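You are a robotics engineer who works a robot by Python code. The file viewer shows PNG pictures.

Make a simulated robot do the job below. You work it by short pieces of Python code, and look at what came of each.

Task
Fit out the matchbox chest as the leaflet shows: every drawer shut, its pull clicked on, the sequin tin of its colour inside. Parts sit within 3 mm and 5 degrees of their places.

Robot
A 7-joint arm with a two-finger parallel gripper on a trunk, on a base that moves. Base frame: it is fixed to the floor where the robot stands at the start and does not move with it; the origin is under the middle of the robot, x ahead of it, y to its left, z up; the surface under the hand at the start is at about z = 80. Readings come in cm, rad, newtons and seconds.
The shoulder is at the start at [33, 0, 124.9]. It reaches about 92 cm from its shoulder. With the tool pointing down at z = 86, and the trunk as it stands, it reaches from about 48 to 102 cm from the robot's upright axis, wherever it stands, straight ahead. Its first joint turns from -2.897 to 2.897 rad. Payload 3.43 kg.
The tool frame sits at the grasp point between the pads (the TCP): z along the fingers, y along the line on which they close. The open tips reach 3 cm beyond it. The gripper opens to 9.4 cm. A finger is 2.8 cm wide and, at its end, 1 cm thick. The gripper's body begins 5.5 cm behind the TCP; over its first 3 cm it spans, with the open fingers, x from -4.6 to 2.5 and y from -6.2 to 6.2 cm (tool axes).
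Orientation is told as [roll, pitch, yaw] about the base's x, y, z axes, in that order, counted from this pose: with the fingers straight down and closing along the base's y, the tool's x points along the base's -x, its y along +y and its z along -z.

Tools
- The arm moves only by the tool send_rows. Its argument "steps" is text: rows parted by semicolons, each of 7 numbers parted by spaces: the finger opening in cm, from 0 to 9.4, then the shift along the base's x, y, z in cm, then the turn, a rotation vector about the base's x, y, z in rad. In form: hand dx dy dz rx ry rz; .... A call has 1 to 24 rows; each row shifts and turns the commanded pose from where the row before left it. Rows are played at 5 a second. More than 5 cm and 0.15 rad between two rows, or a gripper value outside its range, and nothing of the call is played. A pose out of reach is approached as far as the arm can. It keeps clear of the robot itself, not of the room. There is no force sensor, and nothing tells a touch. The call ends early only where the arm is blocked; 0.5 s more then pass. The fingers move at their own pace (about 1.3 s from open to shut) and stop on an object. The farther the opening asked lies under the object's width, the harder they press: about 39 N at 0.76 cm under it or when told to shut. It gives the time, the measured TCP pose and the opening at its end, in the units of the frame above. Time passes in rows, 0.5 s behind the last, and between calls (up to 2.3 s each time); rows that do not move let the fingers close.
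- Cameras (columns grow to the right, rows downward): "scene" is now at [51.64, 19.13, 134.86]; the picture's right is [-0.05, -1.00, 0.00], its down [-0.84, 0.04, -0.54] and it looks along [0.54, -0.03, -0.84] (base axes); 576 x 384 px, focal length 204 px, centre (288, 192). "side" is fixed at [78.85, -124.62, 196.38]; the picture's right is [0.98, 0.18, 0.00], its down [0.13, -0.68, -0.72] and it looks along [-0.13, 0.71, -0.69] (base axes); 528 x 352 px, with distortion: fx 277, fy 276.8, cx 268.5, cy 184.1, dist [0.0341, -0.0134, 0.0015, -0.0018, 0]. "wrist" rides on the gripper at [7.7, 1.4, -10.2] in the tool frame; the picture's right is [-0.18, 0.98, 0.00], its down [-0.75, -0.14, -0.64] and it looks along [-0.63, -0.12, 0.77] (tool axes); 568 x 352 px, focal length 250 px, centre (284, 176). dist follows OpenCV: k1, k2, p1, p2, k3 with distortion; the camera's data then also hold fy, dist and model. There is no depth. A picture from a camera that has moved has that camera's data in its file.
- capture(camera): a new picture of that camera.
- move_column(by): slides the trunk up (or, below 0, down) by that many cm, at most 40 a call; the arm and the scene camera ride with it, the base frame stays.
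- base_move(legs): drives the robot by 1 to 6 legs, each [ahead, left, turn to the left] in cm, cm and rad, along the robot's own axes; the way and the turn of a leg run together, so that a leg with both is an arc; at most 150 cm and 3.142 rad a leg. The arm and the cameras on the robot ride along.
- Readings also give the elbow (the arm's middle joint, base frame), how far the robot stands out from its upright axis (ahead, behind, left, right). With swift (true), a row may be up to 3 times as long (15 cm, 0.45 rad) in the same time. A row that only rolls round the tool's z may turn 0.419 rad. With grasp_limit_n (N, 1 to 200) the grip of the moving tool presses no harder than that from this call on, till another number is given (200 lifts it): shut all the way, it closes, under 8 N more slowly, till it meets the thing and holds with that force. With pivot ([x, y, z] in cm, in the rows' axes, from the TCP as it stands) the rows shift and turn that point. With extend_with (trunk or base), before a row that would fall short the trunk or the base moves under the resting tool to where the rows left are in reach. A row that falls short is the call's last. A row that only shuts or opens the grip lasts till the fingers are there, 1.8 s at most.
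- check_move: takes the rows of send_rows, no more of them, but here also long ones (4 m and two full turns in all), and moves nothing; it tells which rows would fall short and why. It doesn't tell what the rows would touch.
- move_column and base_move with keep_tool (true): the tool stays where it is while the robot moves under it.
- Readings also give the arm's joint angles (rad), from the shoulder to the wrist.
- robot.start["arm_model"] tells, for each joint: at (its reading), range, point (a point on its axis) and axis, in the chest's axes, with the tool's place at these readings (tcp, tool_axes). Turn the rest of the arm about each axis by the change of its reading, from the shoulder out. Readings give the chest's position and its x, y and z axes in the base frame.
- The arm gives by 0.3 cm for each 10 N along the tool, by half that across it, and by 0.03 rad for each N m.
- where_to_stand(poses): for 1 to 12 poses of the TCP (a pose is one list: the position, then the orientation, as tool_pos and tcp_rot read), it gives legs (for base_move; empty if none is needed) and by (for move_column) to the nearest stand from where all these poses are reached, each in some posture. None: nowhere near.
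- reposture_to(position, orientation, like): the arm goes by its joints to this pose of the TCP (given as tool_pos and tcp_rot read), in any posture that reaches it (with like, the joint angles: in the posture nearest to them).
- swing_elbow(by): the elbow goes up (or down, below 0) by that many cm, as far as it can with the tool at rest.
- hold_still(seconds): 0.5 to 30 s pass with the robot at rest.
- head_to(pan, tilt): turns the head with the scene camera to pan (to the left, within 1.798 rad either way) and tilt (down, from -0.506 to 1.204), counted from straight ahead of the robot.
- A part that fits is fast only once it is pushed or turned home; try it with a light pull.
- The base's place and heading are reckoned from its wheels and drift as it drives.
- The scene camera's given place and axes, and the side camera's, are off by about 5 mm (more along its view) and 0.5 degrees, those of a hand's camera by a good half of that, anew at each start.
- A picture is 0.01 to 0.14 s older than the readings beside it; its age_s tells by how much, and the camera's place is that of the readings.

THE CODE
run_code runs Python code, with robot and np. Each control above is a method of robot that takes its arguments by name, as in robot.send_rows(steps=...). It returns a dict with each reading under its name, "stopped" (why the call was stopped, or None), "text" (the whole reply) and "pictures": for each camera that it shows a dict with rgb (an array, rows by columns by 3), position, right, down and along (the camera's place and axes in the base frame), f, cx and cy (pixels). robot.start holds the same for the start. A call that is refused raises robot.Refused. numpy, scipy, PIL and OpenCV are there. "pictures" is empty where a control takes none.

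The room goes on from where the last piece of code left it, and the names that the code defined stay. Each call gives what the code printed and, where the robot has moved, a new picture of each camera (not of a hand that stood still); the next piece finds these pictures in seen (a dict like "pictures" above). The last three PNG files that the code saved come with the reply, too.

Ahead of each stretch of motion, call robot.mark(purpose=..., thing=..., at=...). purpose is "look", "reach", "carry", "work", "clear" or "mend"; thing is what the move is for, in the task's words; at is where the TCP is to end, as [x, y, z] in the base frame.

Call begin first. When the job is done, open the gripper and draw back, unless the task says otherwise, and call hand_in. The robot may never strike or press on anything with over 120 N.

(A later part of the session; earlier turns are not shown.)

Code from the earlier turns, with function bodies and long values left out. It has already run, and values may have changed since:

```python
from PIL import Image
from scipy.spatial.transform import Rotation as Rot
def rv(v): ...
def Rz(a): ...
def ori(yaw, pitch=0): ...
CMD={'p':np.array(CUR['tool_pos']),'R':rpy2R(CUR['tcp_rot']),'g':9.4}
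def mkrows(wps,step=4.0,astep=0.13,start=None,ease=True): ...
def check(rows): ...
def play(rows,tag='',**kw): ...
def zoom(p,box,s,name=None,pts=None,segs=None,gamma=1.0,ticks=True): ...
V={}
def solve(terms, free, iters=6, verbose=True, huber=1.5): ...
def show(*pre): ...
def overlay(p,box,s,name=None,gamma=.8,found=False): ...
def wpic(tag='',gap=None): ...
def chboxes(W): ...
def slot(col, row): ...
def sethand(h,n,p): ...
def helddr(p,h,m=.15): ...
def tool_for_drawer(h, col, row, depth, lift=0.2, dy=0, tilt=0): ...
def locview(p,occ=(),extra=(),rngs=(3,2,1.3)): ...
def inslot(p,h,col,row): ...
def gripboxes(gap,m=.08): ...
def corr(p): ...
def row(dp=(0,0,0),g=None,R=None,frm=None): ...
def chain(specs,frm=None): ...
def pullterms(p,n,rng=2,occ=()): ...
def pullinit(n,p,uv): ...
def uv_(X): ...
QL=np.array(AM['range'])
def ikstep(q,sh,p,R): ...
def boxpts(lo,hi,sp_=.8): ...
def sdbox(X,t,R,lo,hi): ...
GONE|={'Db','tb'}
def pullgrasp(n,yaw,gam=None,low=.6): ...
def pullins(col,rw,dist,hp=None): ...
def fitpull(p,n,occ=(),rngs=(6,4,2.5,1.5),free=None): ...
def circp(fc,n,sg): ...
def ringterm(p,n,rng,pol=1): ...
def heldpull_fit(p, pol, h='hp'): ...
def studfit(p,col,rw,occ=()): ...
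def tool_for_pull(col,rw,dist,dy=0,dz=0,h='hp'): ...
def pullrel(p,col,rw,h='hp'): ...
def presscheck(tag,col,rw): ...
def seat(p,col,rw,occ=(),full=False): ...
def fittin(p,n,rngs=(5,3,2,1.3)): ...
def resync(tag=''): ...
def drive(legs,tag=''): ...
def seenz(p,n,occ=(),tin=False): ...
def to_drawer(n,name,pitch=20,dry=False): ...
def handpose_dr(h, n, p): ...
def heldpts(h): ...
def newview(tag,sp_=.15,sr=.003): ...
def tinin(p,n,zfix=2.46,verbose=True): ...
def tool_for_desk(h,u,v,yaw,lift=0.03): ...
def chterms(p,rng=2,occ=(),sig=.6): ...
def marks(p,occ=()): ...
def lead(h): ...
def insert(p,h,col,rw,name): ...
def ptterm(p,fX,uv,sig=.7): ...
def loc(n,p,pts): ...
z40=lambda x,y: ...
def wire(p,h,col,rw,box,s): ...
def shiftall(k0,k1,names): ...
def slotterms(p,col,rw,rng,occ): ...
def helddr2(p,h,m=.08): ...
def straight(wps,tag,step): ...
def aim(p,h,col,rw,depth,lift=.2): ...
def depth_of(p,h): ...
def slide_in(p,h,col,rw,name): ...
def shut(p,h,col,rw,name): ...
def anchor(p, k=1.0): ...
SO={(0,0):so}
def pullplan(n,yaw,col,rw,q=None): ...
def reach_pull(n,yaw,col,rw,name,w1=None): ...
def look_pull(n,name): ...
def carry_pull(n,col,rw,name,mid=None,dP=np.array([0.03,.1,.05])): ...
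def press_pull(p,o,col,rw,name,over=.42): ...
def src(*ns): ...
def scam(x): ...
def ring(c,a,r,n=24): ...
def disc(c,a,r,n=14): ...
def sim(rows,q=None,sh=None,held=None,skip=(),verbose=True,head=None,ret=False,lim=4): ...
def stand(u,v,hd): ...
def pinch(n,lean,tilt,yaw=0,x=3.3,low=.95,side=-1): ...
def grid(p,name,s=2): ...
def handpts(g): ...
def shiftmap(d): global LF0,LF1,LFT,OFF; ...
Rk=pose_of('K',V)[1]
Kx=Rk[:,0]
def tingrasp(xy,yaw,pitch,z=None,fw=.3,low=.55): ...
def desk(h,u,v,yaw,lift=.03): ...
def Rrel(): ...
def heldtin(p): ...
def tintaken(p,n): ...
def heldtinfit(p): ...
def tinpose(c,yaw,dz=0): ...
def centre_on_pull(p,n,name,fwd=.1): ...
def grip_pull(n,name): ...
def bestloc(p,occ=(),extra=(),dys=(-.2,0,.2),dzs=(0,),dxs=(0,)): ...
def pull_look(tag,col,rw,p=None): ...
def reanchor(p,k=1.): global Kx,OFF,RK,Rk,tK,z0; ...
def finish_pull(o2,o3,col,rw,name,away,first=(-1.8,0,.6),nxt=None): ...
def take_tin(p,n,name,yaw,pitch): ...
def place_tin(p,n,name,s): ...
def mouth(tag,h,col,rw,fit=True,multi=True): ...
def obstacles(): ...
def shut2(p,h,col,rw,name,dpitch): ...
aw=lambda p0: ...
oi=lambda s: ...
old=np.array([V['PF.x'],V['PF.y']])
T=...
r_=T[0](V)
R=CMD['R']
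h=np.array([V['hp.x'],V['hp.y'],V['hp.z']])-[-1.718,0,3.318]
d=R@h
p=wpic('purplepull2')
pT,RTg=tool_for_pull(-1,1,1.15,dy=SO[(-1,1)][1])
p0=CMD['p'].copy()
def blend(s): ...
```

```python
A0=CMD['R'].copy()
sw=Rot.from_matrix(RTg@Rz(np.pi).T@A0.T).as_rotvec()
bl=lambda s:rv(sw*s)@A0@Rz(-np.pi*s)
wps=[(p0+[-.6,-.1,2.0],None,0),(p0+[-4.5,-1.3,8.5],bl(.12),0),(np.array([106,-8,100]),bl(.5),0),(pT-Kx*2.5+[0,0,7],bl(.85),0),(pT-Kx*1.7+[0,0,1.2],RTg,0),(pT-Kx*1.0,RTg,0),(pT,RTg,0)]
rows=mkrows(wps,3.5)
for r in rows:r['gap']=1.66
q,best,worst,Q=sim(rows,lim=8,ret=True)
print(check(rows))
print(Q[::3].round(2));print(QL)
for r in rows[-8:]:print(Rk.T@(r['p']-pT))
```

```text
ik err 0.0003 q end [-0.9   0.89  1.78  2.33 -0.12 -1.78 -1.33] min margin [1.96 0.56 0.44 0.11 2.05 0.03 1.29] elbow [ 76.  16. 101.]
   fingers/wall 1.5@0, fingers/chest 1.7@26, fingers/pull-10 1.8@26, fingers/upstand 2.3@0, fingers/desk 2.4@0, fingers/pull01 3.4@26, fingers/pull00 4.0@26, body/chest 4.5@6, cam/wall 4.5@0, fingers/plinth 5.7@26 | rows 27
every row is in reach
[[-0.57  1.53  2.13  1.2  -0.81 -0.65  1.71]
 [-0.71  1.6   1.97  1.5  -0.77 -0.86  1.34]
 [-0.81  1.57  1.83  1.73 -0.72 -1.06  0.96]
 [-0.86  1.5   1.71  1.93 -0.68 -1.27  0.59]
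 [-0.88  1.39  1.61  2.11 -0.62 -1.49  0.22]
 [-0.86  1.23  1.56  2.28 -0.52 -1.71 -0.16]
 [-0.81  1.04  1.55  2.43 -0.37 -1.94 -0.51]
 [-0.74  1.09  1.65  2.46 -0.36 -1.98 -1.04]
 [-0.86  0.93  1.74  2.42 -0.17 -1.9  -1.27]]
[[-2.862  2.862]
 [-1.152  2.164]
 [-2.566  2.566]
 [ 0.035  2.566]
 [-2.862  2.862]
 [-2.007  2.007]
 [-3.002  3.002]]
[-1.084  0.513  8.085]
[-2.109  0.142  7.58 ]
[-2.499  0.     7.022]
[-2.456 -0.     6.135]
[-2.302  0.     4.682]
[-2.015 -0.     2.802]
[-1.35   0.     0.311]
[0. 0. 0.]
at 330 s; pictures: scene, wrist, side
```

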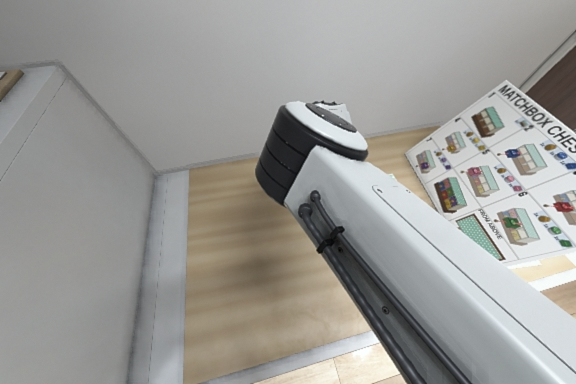

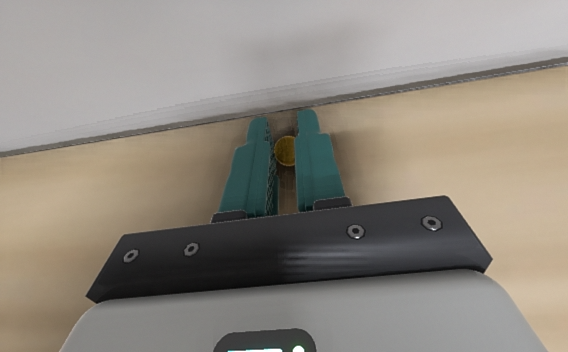

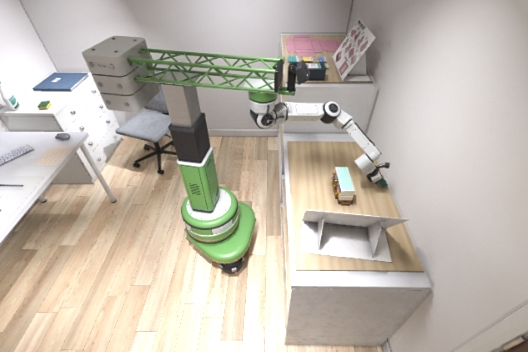

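```python
wps=[(p0+[-.6,-.1,2.0],None,0),(p0+[-4.5,-1.3,8.5],bl(.12),0),(np.array([106,-8,100]),bl(.5),0),(pT-Kx*2.5+[0,0,7],bl(.88),0),(pT-Kx*1.3,RTg,0)]
rows=mkrows(wps,3.6,.14)
rows+=chain([(Kx*.75,0),(Kx*.55,0)],rows[-1])
for r in rows:r['gap']=1.66
sim(rows,lim=6);ck=check(rows);print(ck,len(rows))
assert ck=='every row is in reach'
robot.mark(purpose='carry',thing='pull for the purple drawer',at=list(pT))
play(rows,'purplepull3')
p,o=pull_look('purplepull3',-1,1)
zoom(p,(255,120,325,180),12,'b.png',gamma=.7)
```

```text
ik err 0.0002 q end [-0.88  0.94  1.79  2.33 -0.15 -1.78 -1.39] min margin [1.98 0.57 0.44 0.11 2.05 0.03 1.3 ] elbow [ 78.  16. 102.]
   fingers/wall 1.6@0, fingers/chest 1.7@25, fingers/pull-10 1.8@25, fingers/upstand 2.4@0, fingers/desk 2.5@0, fingers/pull01 3.4@25, fingers/pull00 4.0@25, body/chest 4.5@5, cam/wall 4.5@0, fingers/plinth 5.7@25 | rows 26
every row is in reach 26
t 336.8 pos [94.99, -15.04, 90.32] rot [-0.008, -0.784, 0.159] gap 1.66 stopped None 
 q [-0.998, 0.764, 1.751, 2.351, -0.054, -1.773, -1.168] elbow [72.7, 14.59, 97.49] base [23.09, -3.27, -0.018] chest [55.71, -4.2, 124.82]
 err [ 0.01  -0.029  0.099] [-0.006  0.001 -0.002] rows 26
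pic 157 camtool [  7.821   1.436 -10.226] fused-cmd [-0.017  0.047  0.076] [-0.005  0.001 -0.002]
[(np.int64(242), 271, np.float64(0.62)), (np.int64(242), 271, np.float64(0.62)), (np.int64(242), 271, np.float64(0.62))]
loc n 271 rms 0.62
v157.x=0.010(0.017)  v157.rx=0.000(0.001)  v157.y=0.036(0.009)  v157.ry=-0.002(0.001)  v157.z=-0.018(0.010)  v157.rz=0.000(0.001)
pull base vs stud foot [-1.144  0.012  0.058] axis [-1.     0.001  0.   ]
cmd-seen [-0.006 -0.083 -0.058]
at 337 s; pictures: scene, wrist, side, a.png, b.png
```

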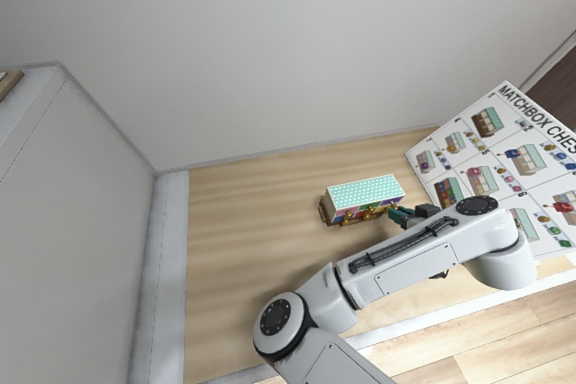

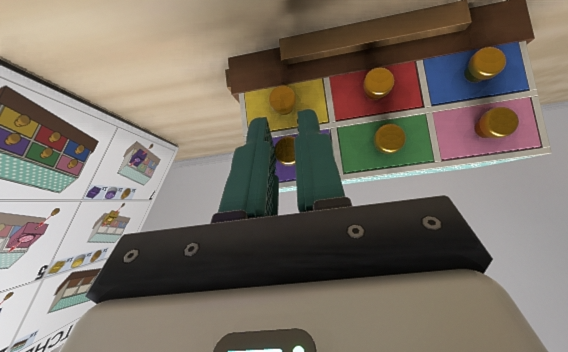

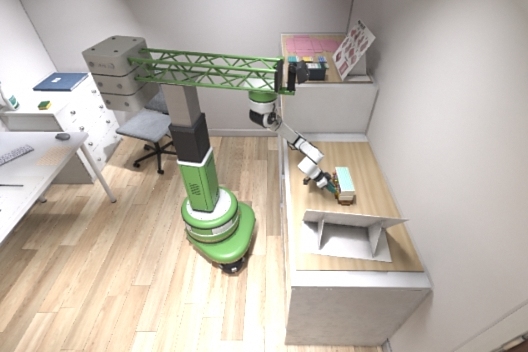

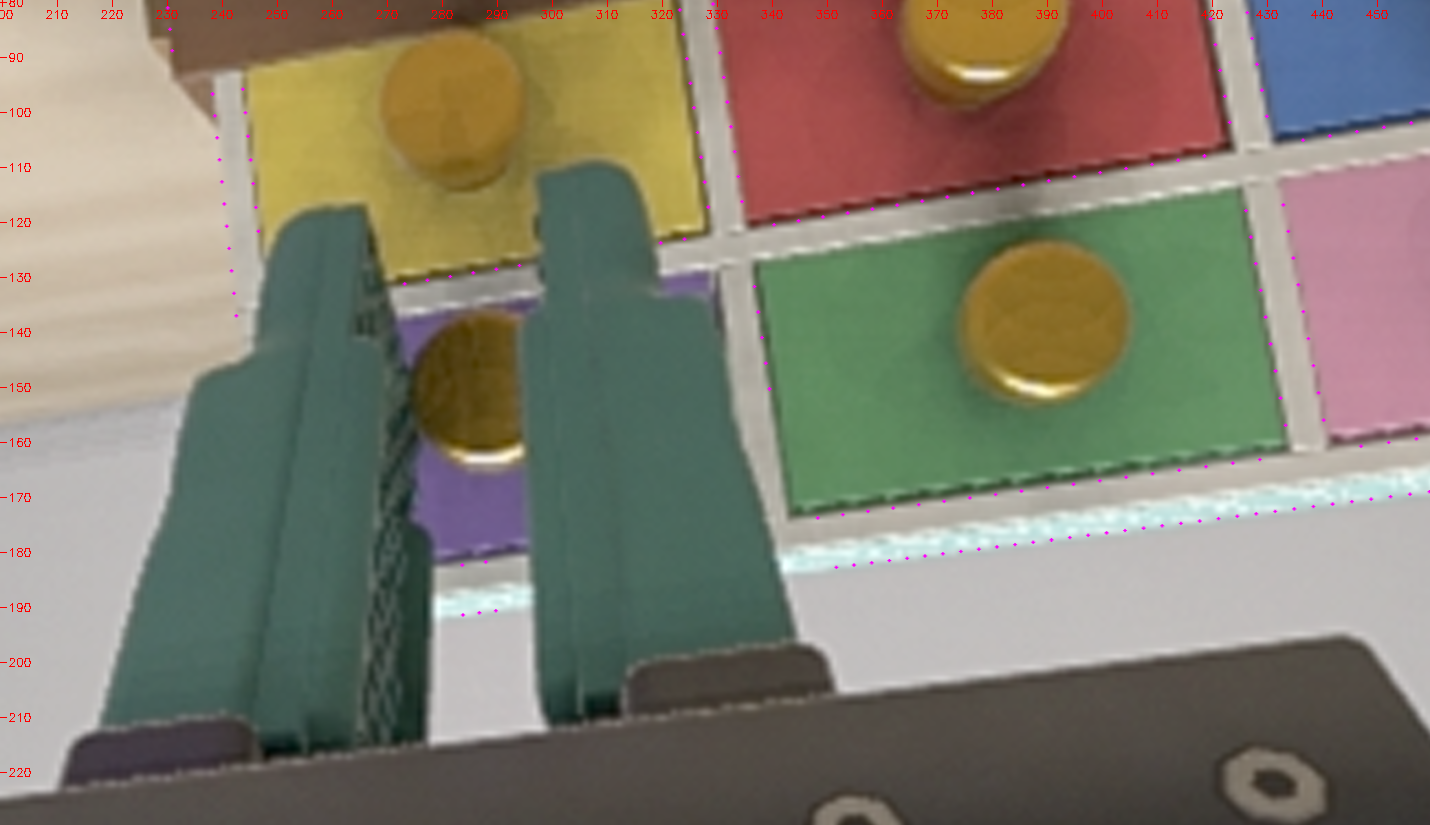

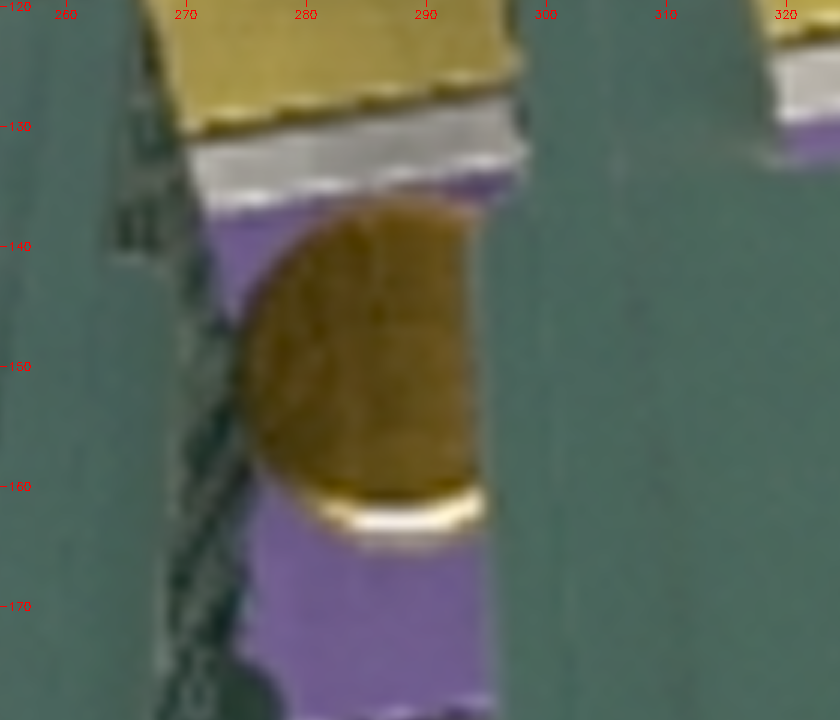

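```python
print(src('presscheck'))
keep={k:V[k] for k in V if k.startswith('hp.')}
heldpull_fit(p,1);overlay(p,(255,120,325,180),10,'b.png',gamma=.8)
reanchor(p); o=pullrel(p,-1,1); o[1]-=SO[(-1,1)][1];print(o,SO)
sim(chain([(Kx*.6,0),(Kx*.6,0)]),lim=9)
```

```text
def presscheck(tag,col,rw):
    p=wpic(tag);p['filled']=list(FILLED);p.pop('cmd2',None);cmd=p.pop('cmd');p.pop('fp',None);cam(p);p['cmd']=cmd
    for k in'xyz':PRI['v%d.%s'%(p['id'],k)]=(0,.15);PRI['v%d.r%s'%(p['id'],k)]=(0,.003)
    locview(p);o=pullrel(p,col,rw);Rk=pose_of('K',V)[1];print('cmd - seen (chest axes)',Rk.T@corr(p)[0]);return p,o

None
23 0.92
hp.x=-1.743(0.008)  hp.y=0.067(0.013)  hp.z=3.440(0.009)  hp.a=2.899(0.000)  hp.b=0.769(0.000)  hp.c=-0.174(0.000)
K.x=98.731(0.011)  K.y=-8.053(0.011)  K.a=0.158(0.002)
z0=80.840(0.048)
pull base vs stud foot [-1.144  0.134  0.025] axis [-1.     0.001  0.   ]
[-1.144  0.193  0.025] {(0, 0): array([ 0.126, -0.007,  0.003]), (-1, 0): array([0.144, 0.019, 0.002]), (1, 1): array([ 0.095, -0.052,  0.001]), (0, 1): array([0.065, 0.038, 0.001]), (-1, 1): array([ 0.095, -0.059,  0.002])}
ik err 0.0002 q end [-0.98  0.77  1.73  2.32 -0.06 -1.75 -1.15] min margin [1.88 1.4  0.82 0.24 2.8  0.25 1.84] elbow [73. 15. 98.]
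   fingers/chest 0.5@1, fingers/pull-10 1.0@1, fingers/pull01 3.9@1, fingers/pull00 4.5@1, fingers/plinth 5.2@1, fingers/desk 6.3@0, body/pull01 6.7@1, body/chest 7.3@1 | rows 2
at 337 s; pictures: b.png
```

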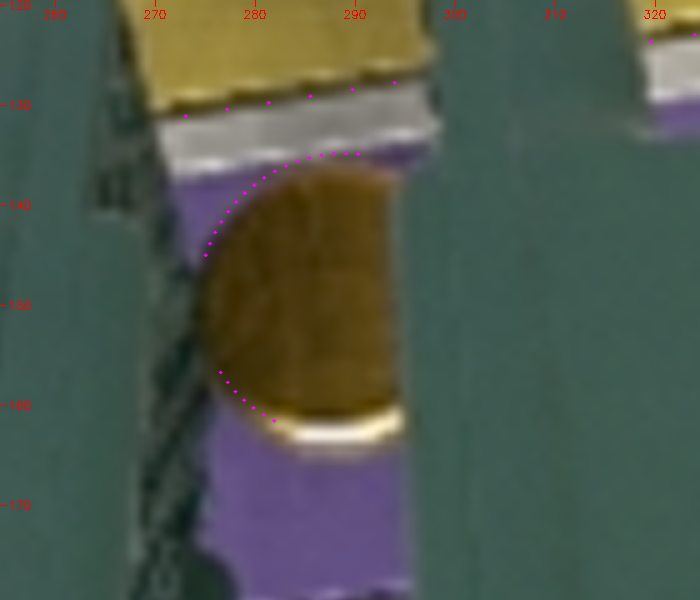

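```python
V.update(keep);V['hp.y']=0.005
o=pullrel(p,-1,1); o[1]-=SO[(-1,1)][1];print(o)
o2,o3=press_pull(p,o,-1,1,'purple')
```

```text
pull base vs stud foot [-1.144  0.073  0.058] axis [-1.     0.001  0.   ]
[-1.144  0.132  0.058]
t 337.6 pos [95.61, -15.02, 90.32] rot [-0.008, -0.784, 0.159] gap 1.66 stopped None 
 q [-0.99, 0.761, 1.733, 2.33, -0.058, -1.763, -1.161] elbow [72.88, 14.52, 97.54] base [23.09, -3.26, -0.018] chest [55.7, -4.2, 124.83]
 err [-0.127  0.015  0.126] [-0.006  0.001 -0.002] rows 3
pic 158 camtool [  7.754   1.391 -10.06 ] fused-cmd [-0.051  0.078  0.062] [-0.006  0.002 -0.001]
loc n 273 rms 0.59
v158.x=-0.038(0.016)  v158.rx=0.001(0.001)  v158.y=-0.111(0.008)  v158.ry=-0.002(0.001)  v158.z=-0.070(0.010)  v158.rz=0.001(0.001)
pull base vs stud foot [-0.509 -0.074 -0.016] axis [-1.  0.  0.]
cmd - seen (chest axes) [ 0.118 -0.039 -0.032]
t 338.4 pos [96.25, -14.99, 90.52] rot [-0.009, -0.782, 0.161] gap 1.66 stopped None 
 q [-0.984, 0.761, 1.719, 2.318, -0.065, -1.756, -1.154] elbow [72.9, 14.5, 97.49] base [23.07, -3.26, -0.018] chest [55.65, -4.19, 124.84]
 err [-0.297 -0.085  0.406] [-0.007  0.003 -0.001] rows 3
pic 159 camtool [ 7.914  1.402 -9.945] fused-cmd [-0.323  0.038  0.281] [-0.005  0.002  0.001]
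loc n 271 rms 0.61
v159.x=-0.145(0.016)  v159.rx=-0.000(0.001)  v159.y=-0.056(0.007)  v159.ry=-0.001(0.001)  v159.z=-0.130(0.009)  v159.rz=0.001(0.001)
pull base vs stud foot [-0.037 -0.05   0.019] axis [-1.    -0.002  0.002]
cmd - seen (chest axes) [ 0.465 -0.056 -0.152]
pressed by 0.4549078392948021
t 339.4 pos [95.5, -15.26, 90.33] rot [-0.008, -0.783, 0.16] gap 1.66 stopped None 
 q [-0.993, 0.759, 1.738, 2.335, -0.052, -1.765, -1.159] elbow [72.81, 14.49, 97.23] base [23.1, -3.27, -0.018] chest [55.71, -4.21, 124.82]
 err [-0.005 -0.189  0.136] [-0.006  0.002 -0.001] rows 3
pic 160 camtool [ 7.688  1.62  -9.978] fused-cmd [0.033 0.038 0.068] [-0.005  0.002 -0.   ]
loc n 269 rms 0.57
v160.x=-0.078(0.017)  v160.rx=-0.000(0.001)  v160.y=-0.009(0.008)  v160.ry=-0.003(0.001)  v160.z=-0.091(0.010)  v160.rz=-0.001(0.001)
pull base vs stud foot [-0.637 -0.058 -0.02 ] axis [-1.     0.001 -0.001]
cmd - seen (chest axes) [ 0.013 -0.057 -0.022]
at 339 s; pictures: scene, wrist, side, a.png
```

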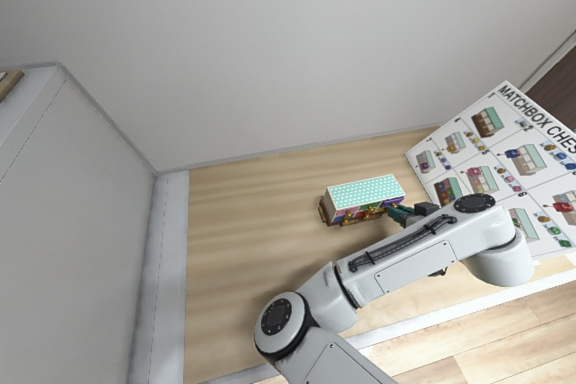

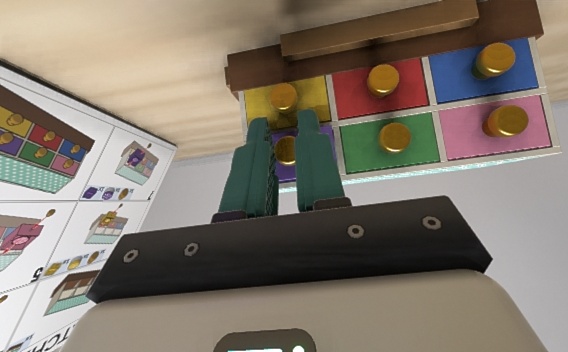

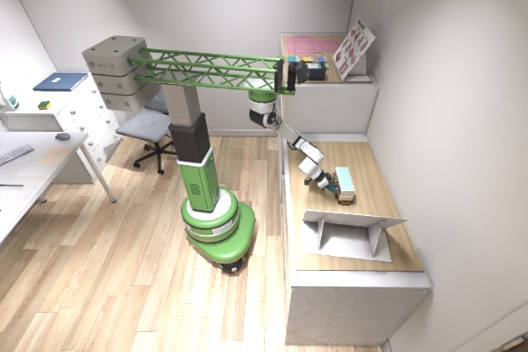

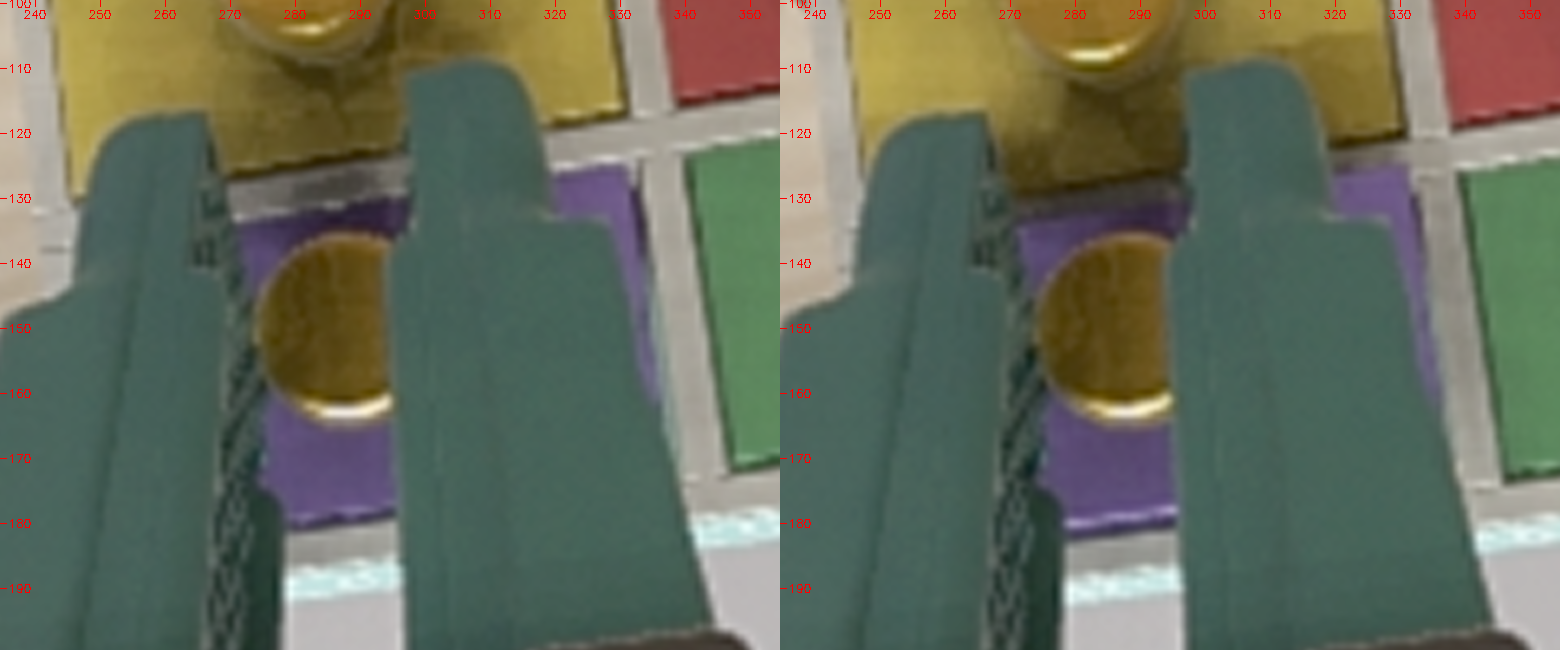

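```python
pe=CMD['p']+Kx*.7
away=lambda p0:[(p0+Rk@[-3.0,3.5,6.5],ori(9,24),7)]
rows=mkrows([(pe,None,2.8),(pe+Rk@[-1.6,0,.9],None,3.2)]+away(pe),3)
sim(rows,lim=8);print(check(rows))
```

```text
ik err 0.0001 q end [-0.89  0.98  1.46  2.31 -0.72 -1.94 -1.27] min margin [1.89 1.18 0.83 0.19 2.14 0.04 1.71] elbow [ 78.  18. 105.]
   fingers/chest 1.2@0, fingers/pull-10 1.7@0, fingers/pull01 2.5@1, fingers/pull00 3.4@0, fingers/plinth 5.7@0, fingers/pull11 6.3@4, fingers/desk 6.6@0, body/pull01 7.4@0 | rows 5
every row is in reach
at 339 s; pictures: scene, wrist, side
```

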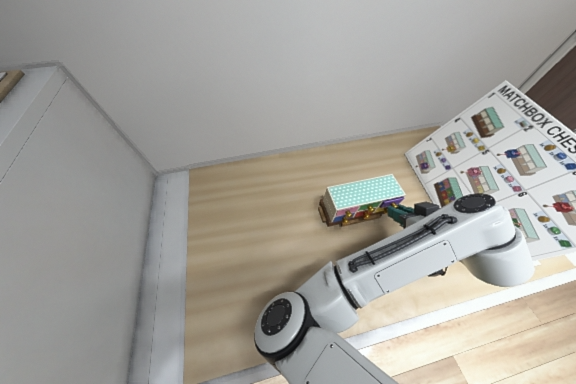

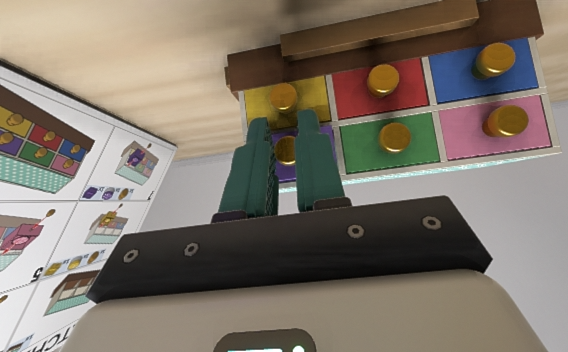

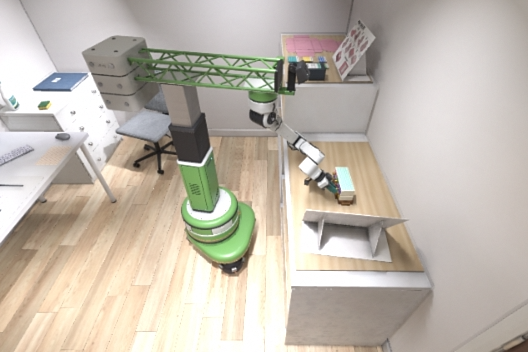

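```python
away=lambda p0:[(p0+Rk@[-3.0,2,6],ori(9,27),6),(p0+Rk@[-4.0,4.5,11],ori(9,10),9.4)]
rows=mkrows([(pe,None,2.8),(pe+Rk@[-1.6,0,.9],None,3.2)]+away(pe),3)
sim(rows,lim=8);ck=check(rows);print(ck);assert ck=='every row is in reach'
p=finish_pull(o2,o3,-1,1,'purple',away=away,first=(-1.6,0,.9))
```

```text
ik err 0.0001 q end [-0.84  1.12  1.34  2.2  -1.12 -1.98 -1.33] min margin [1.89 1.05 0.83 0.19 1.74 0.03 1.65] elbow [ 81.  18. 109.]
   fingers/chest 1.2@0, fingers/pull-10 1.7@0, fingers/pull01 2.5@1, fingers/pull00 3.5@0, fingers/plinth 5.7@0, fingers/desk 6.6@0, fingers/pull11 7.4@3, body/pull01 7.5@0 | rows 7
every row is in reach
t 340.0 pos [96.14, -15.05, 90.37] rot [-0.009, -0.783, 0.16] gap 1.66 stopped None 
 q [-0.99, 0.761, 1.724, 2.321, -0.063, -1.754, -1.15] elbow [72.73, 14.71, 97.11] base [23.08, -3.27, -0.018] chest [55.69, -4.2, 124.83]
 err [-0.057 -0.089  0.176] [-0.007  0.002 -0.002] rows 2
t 340.8 pos [96.23, -15.02, 90.23] rot [-0.009, -0.783, 0.16] gap 2.85 stopped None 
 q [-0.988, 0.759, 1.721, 2.318, -0.063, -1.751, -1.15] elbow [73.17, 14.32, 97.47] base [23.09, -3.27, -0.018] chest [55.71, -4.21, 124.82]
 err [ 0.033 -0.059  0.036] [-0.007  0.002 -0.002] rows 1
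pic 161 camtool [  7.739   1.355 -10.099] fused-cmd [0.026 0.029 0.032] [-0.007  0.001 -0.001]
[(np.int64(249), 265, np.float64(0.55)), (np.int64(247), 265, np.float64(0.55)), (np.int64(248), 265, np.float64(0.55))]
loc n 264 rms 0.55
v161.x=-0.064(0.015)  v161.rx=0.001(0.001)  v161.y=-0.013(0.008)  v161.ry=-0.000(0.001)  v161.z=-0.029(0.008)  v161.rz=-0.001(0.001)
pull foot vs seat [-0.004 -0.04   0.002] 50 0.63
ik err 0.0001 q end [-0.83  1.11  1.33  2.2  -1.12 -1.98 -1.33] min margin [1.89 1.06 0.83 0.19 1.74 0.02 1.65] elbow [ 81.  18. 109.]
   fingers/pull-11 0.5@0, fingers/chest 1.9@0, fingers/pull01 2.5@1, fingers/pull-10 2.5@0, fingers/pull00 3.8@0 | rows 7
t 342.7 pos [91.71, -11.32, 101.49] rot [-0.007, -0.174, 0.156] gap 9.39 stopped None 
 q [-0.841, 1.086, 1.306, 2.206, -1.108, -2.011, -1.316] elbow [81.0, 17.78, 108.31] base [23.09, -3.27, -0.018] chest [55.7, -4.2, 124.78]
 err [ 0.172 -0.173  0.296] [-0.007 -0.001 -0.002] rows 7
pic 162 camtool [ 7.985  1.569 -9.933] fused-cmd [0.028 0.02  0.118] [-0.005 -0.    -0.002]
at 343 s; pictures: scene, wrist, side, b.png
```

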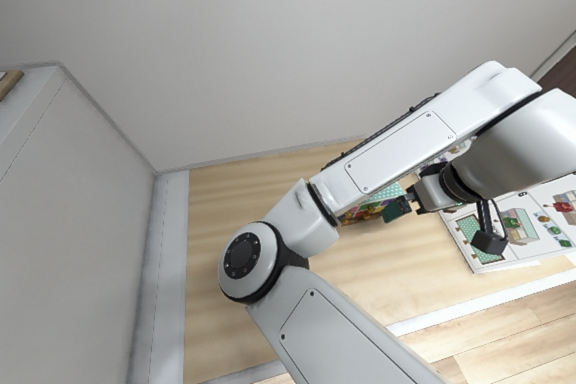

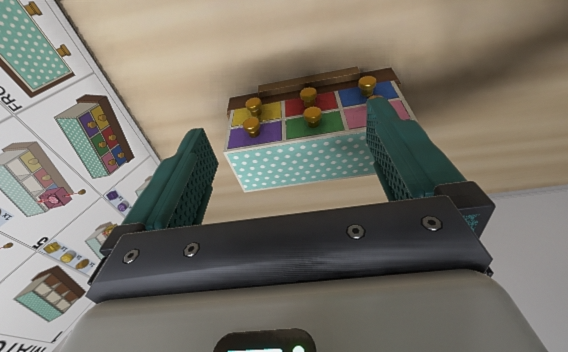

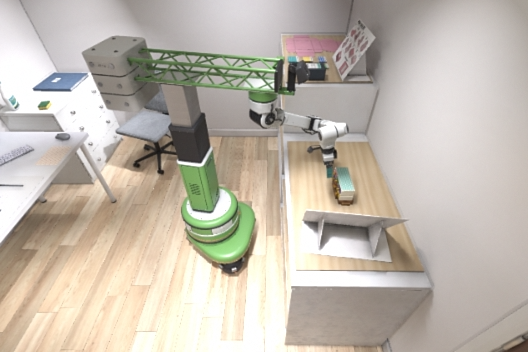

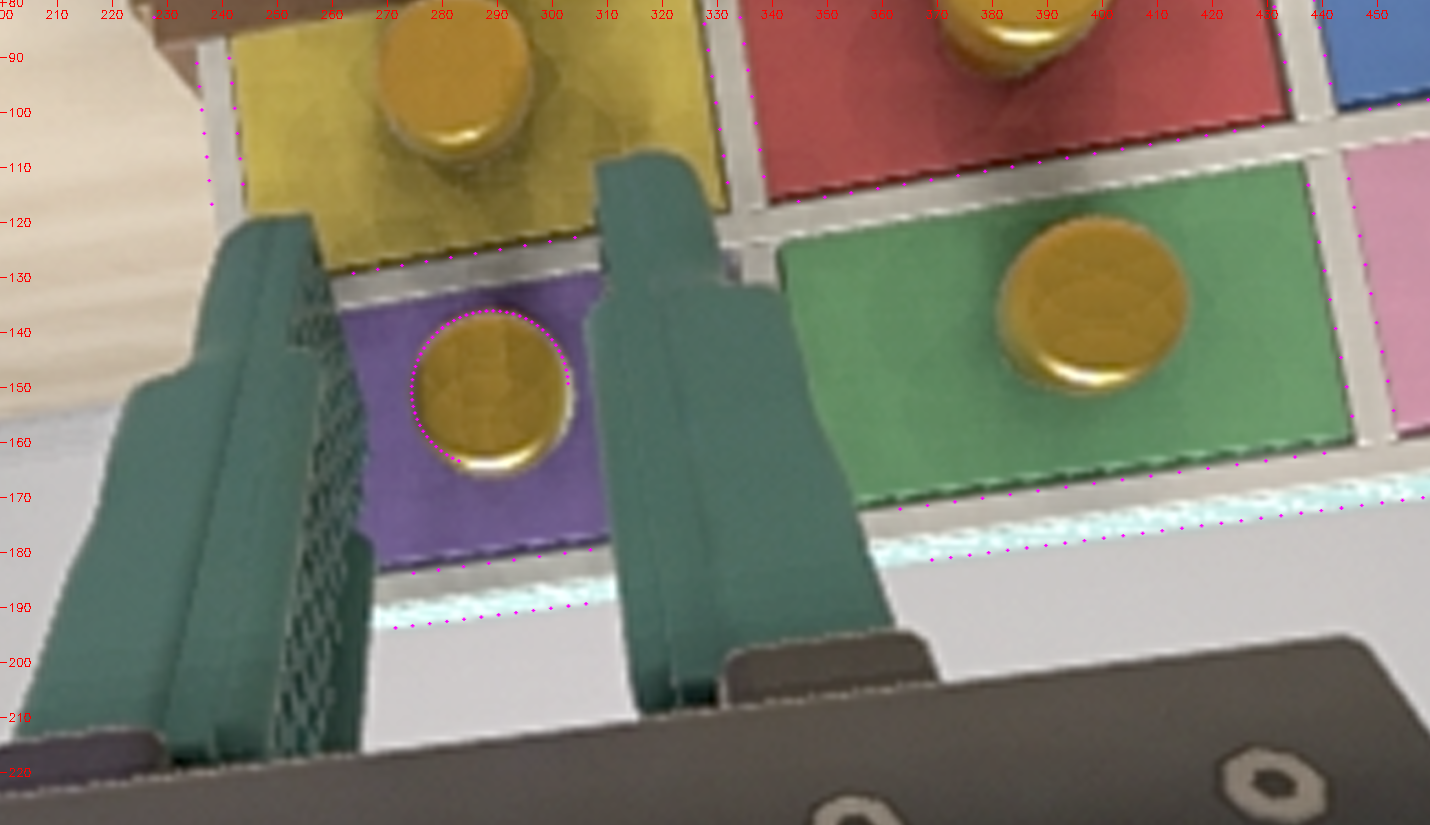

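```python
bestloc(p,(),marks(p))
for col,rw in[(1,0),(0,0),(-1,0),(0,1),(-1,1)]:
    print(col,rw,end=' ')
    try:seat(p,col,rw)
    except Exception as e:print('n/a',e)
overlay(p,(215,55,425,200),7,'a.png',gamma=.7)
im=Image.fromarray(seen['wrist']['rgb']).rotate(180)
W,H=im.size
im.crop((W-430,H-200,W-0,H-50)).resize((430*4,150*4),Image.LANCZOS).save('b.png')
```

```text
[(np.int64(276), 286, np.float64(0.41)), (np.int64(276), 286, np.float64(0.41)), (np.int64(276), 286, np.float64(0.41))]
loc n 288 rms 0.44
v162.x=0.012(0.023)  v162.rx=0.001(0.001)  v162.y=0.035(0.026)  v162.ry=-0.001(0.001)  v162.z=0.072(0.019)  v162.rz=-0.003(0.001)
1 0 pull foot vs seat [-0.05  -0.014  0.   ] 45 0.26
0 0 pull foot vs seat [ 0.018 -0.074  0.   ] 45 0.45
-1 0 pull foot vs seat [ 0.03  -0.055  0.   ] 45 0.38
0 1 pull foot vs seat [0.002 0.034 0.   ] 45 0.33
-1 1 pull foot vs seat [-0.028 -0.043  0.   ] 45 0.47
at 343 s; pictures: a.png, b.png
```

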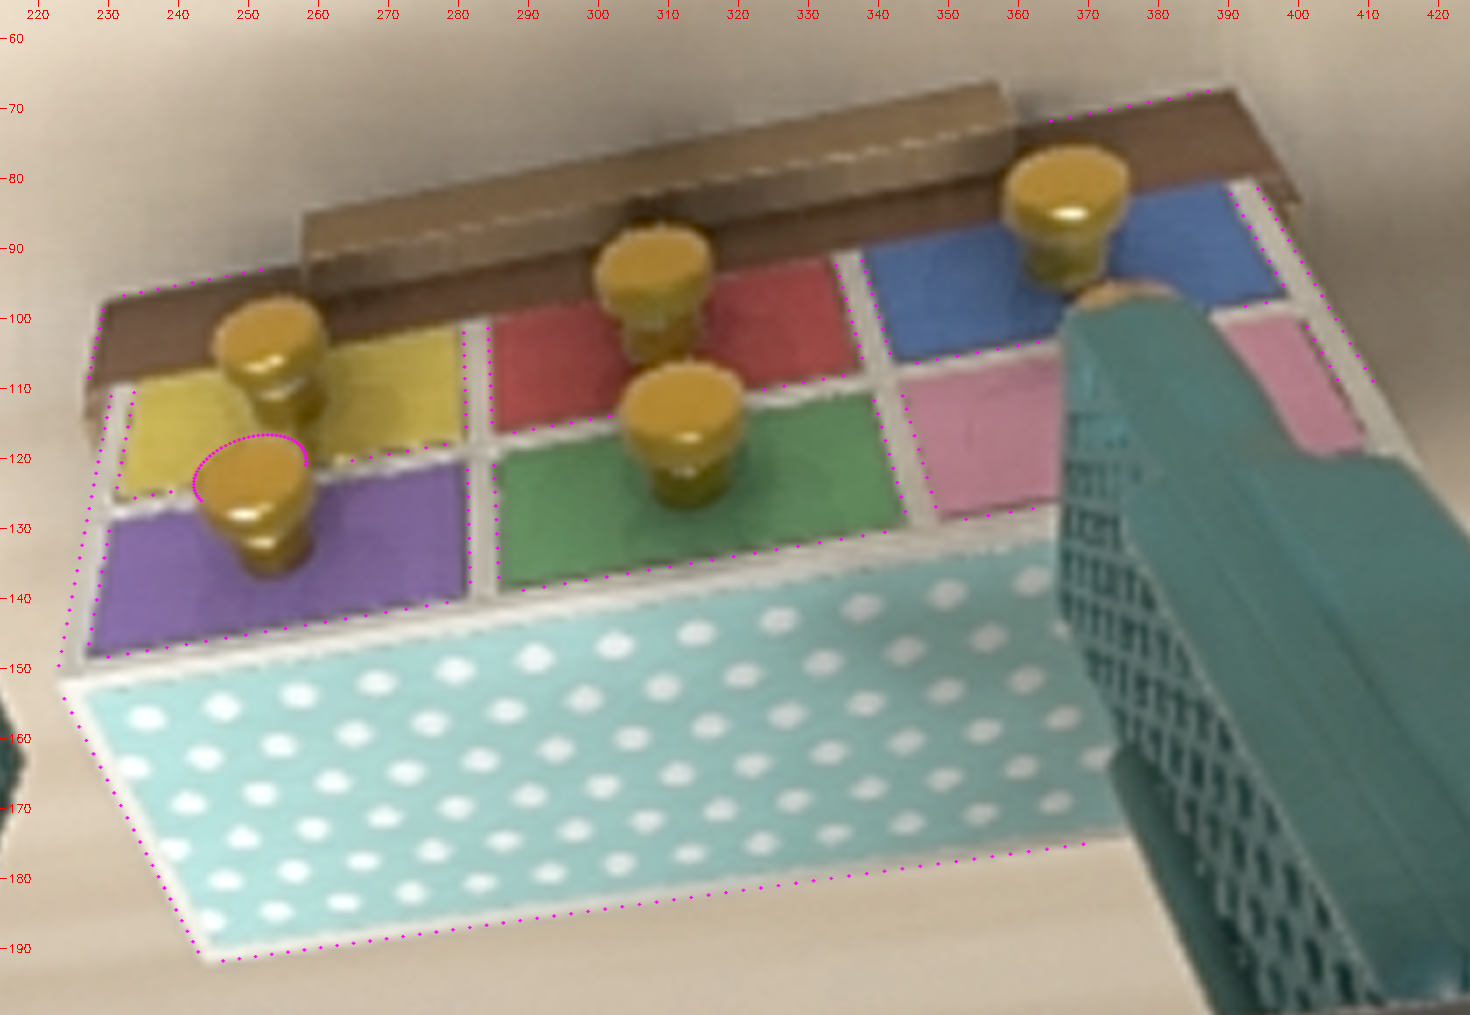

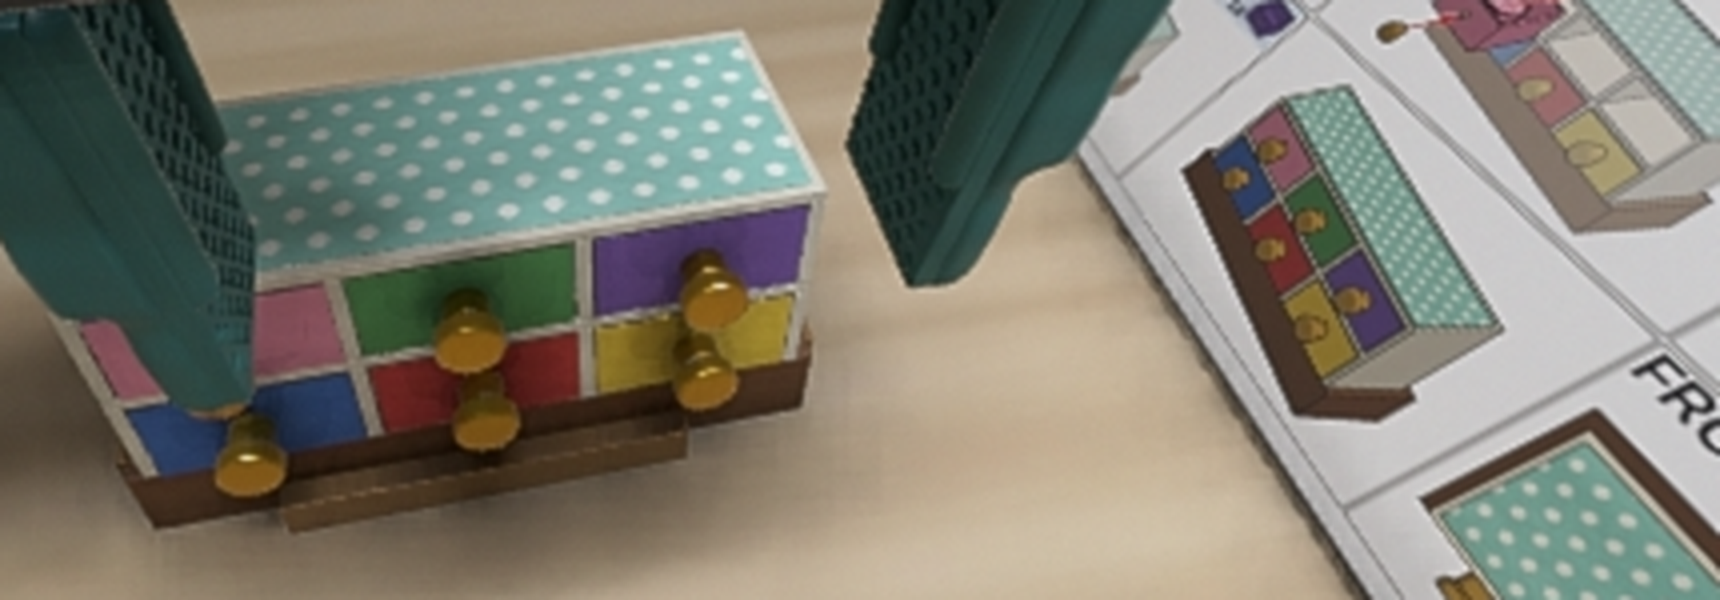

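```python
cands=[k for k,v in globals().items() if isinstance(v,(list,dict)) and len(v)>100 and not k.startswith('_')]
print(cands)
pp=None
for k in cands:
    v=globals()[k];it=v.values() if isinstance(v,dict) else v
    for x in it:
        if isinstance(x,dict) and x.get('id')==161 and 'rgb' in x:pp=x
if pp is not None:
    seat(pp,1,1);overlay(pp,(420,60,568,190),8,'a.png',gamma=.7)
```

```text
['LOG', 'V', 'PRI', 'SD', 'DBG', 'VOLD', 'VNEW', 'Vs', 'names', 'res', 'best']
pull foot vs seat [0.103 0.047 0.001] 44 0.66
at 343 s; pictures: a.png
```

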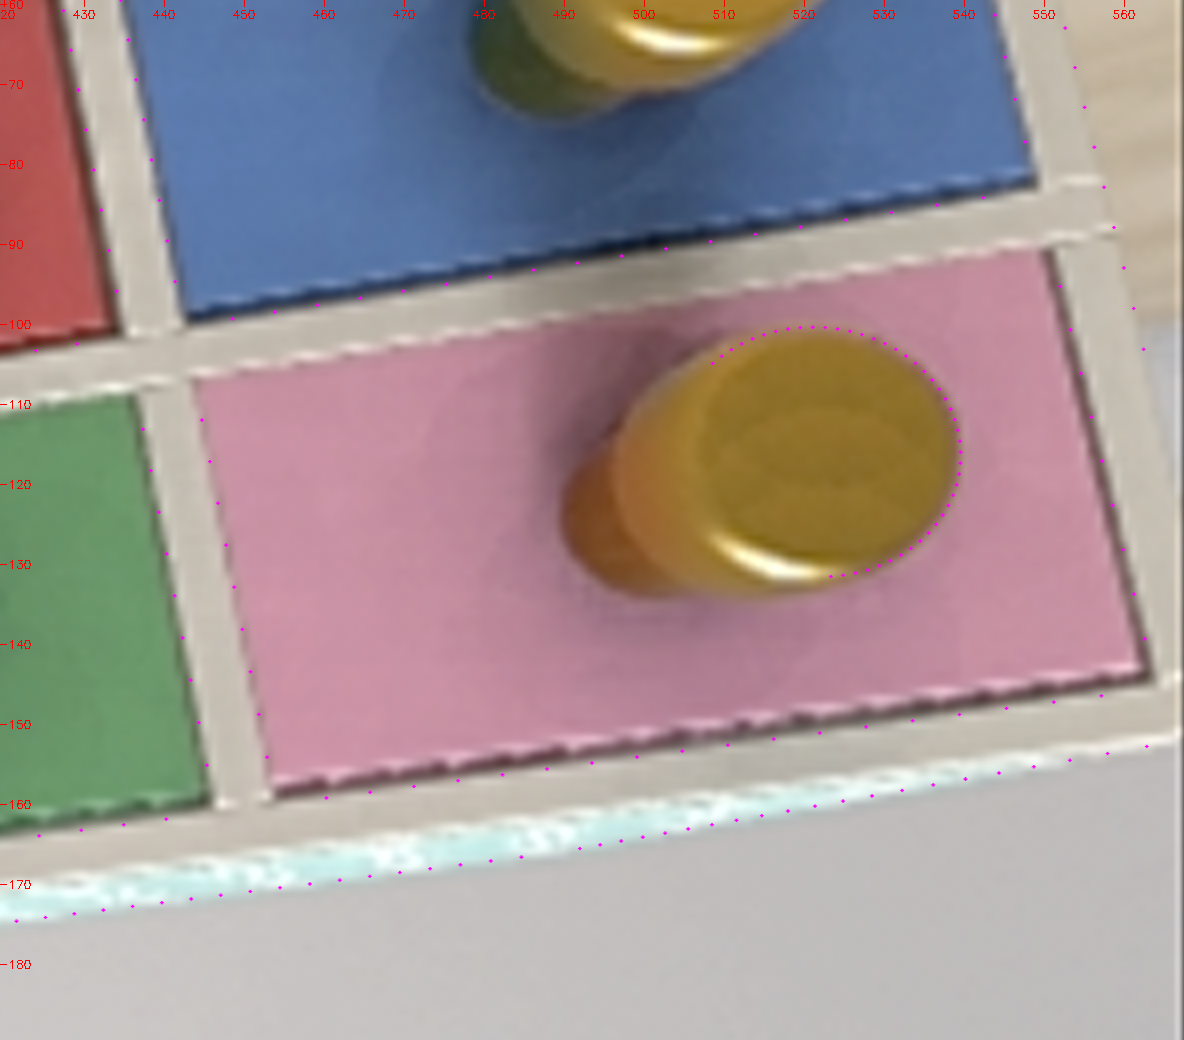

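Request:
hand_in()

```text
Handed in.
```

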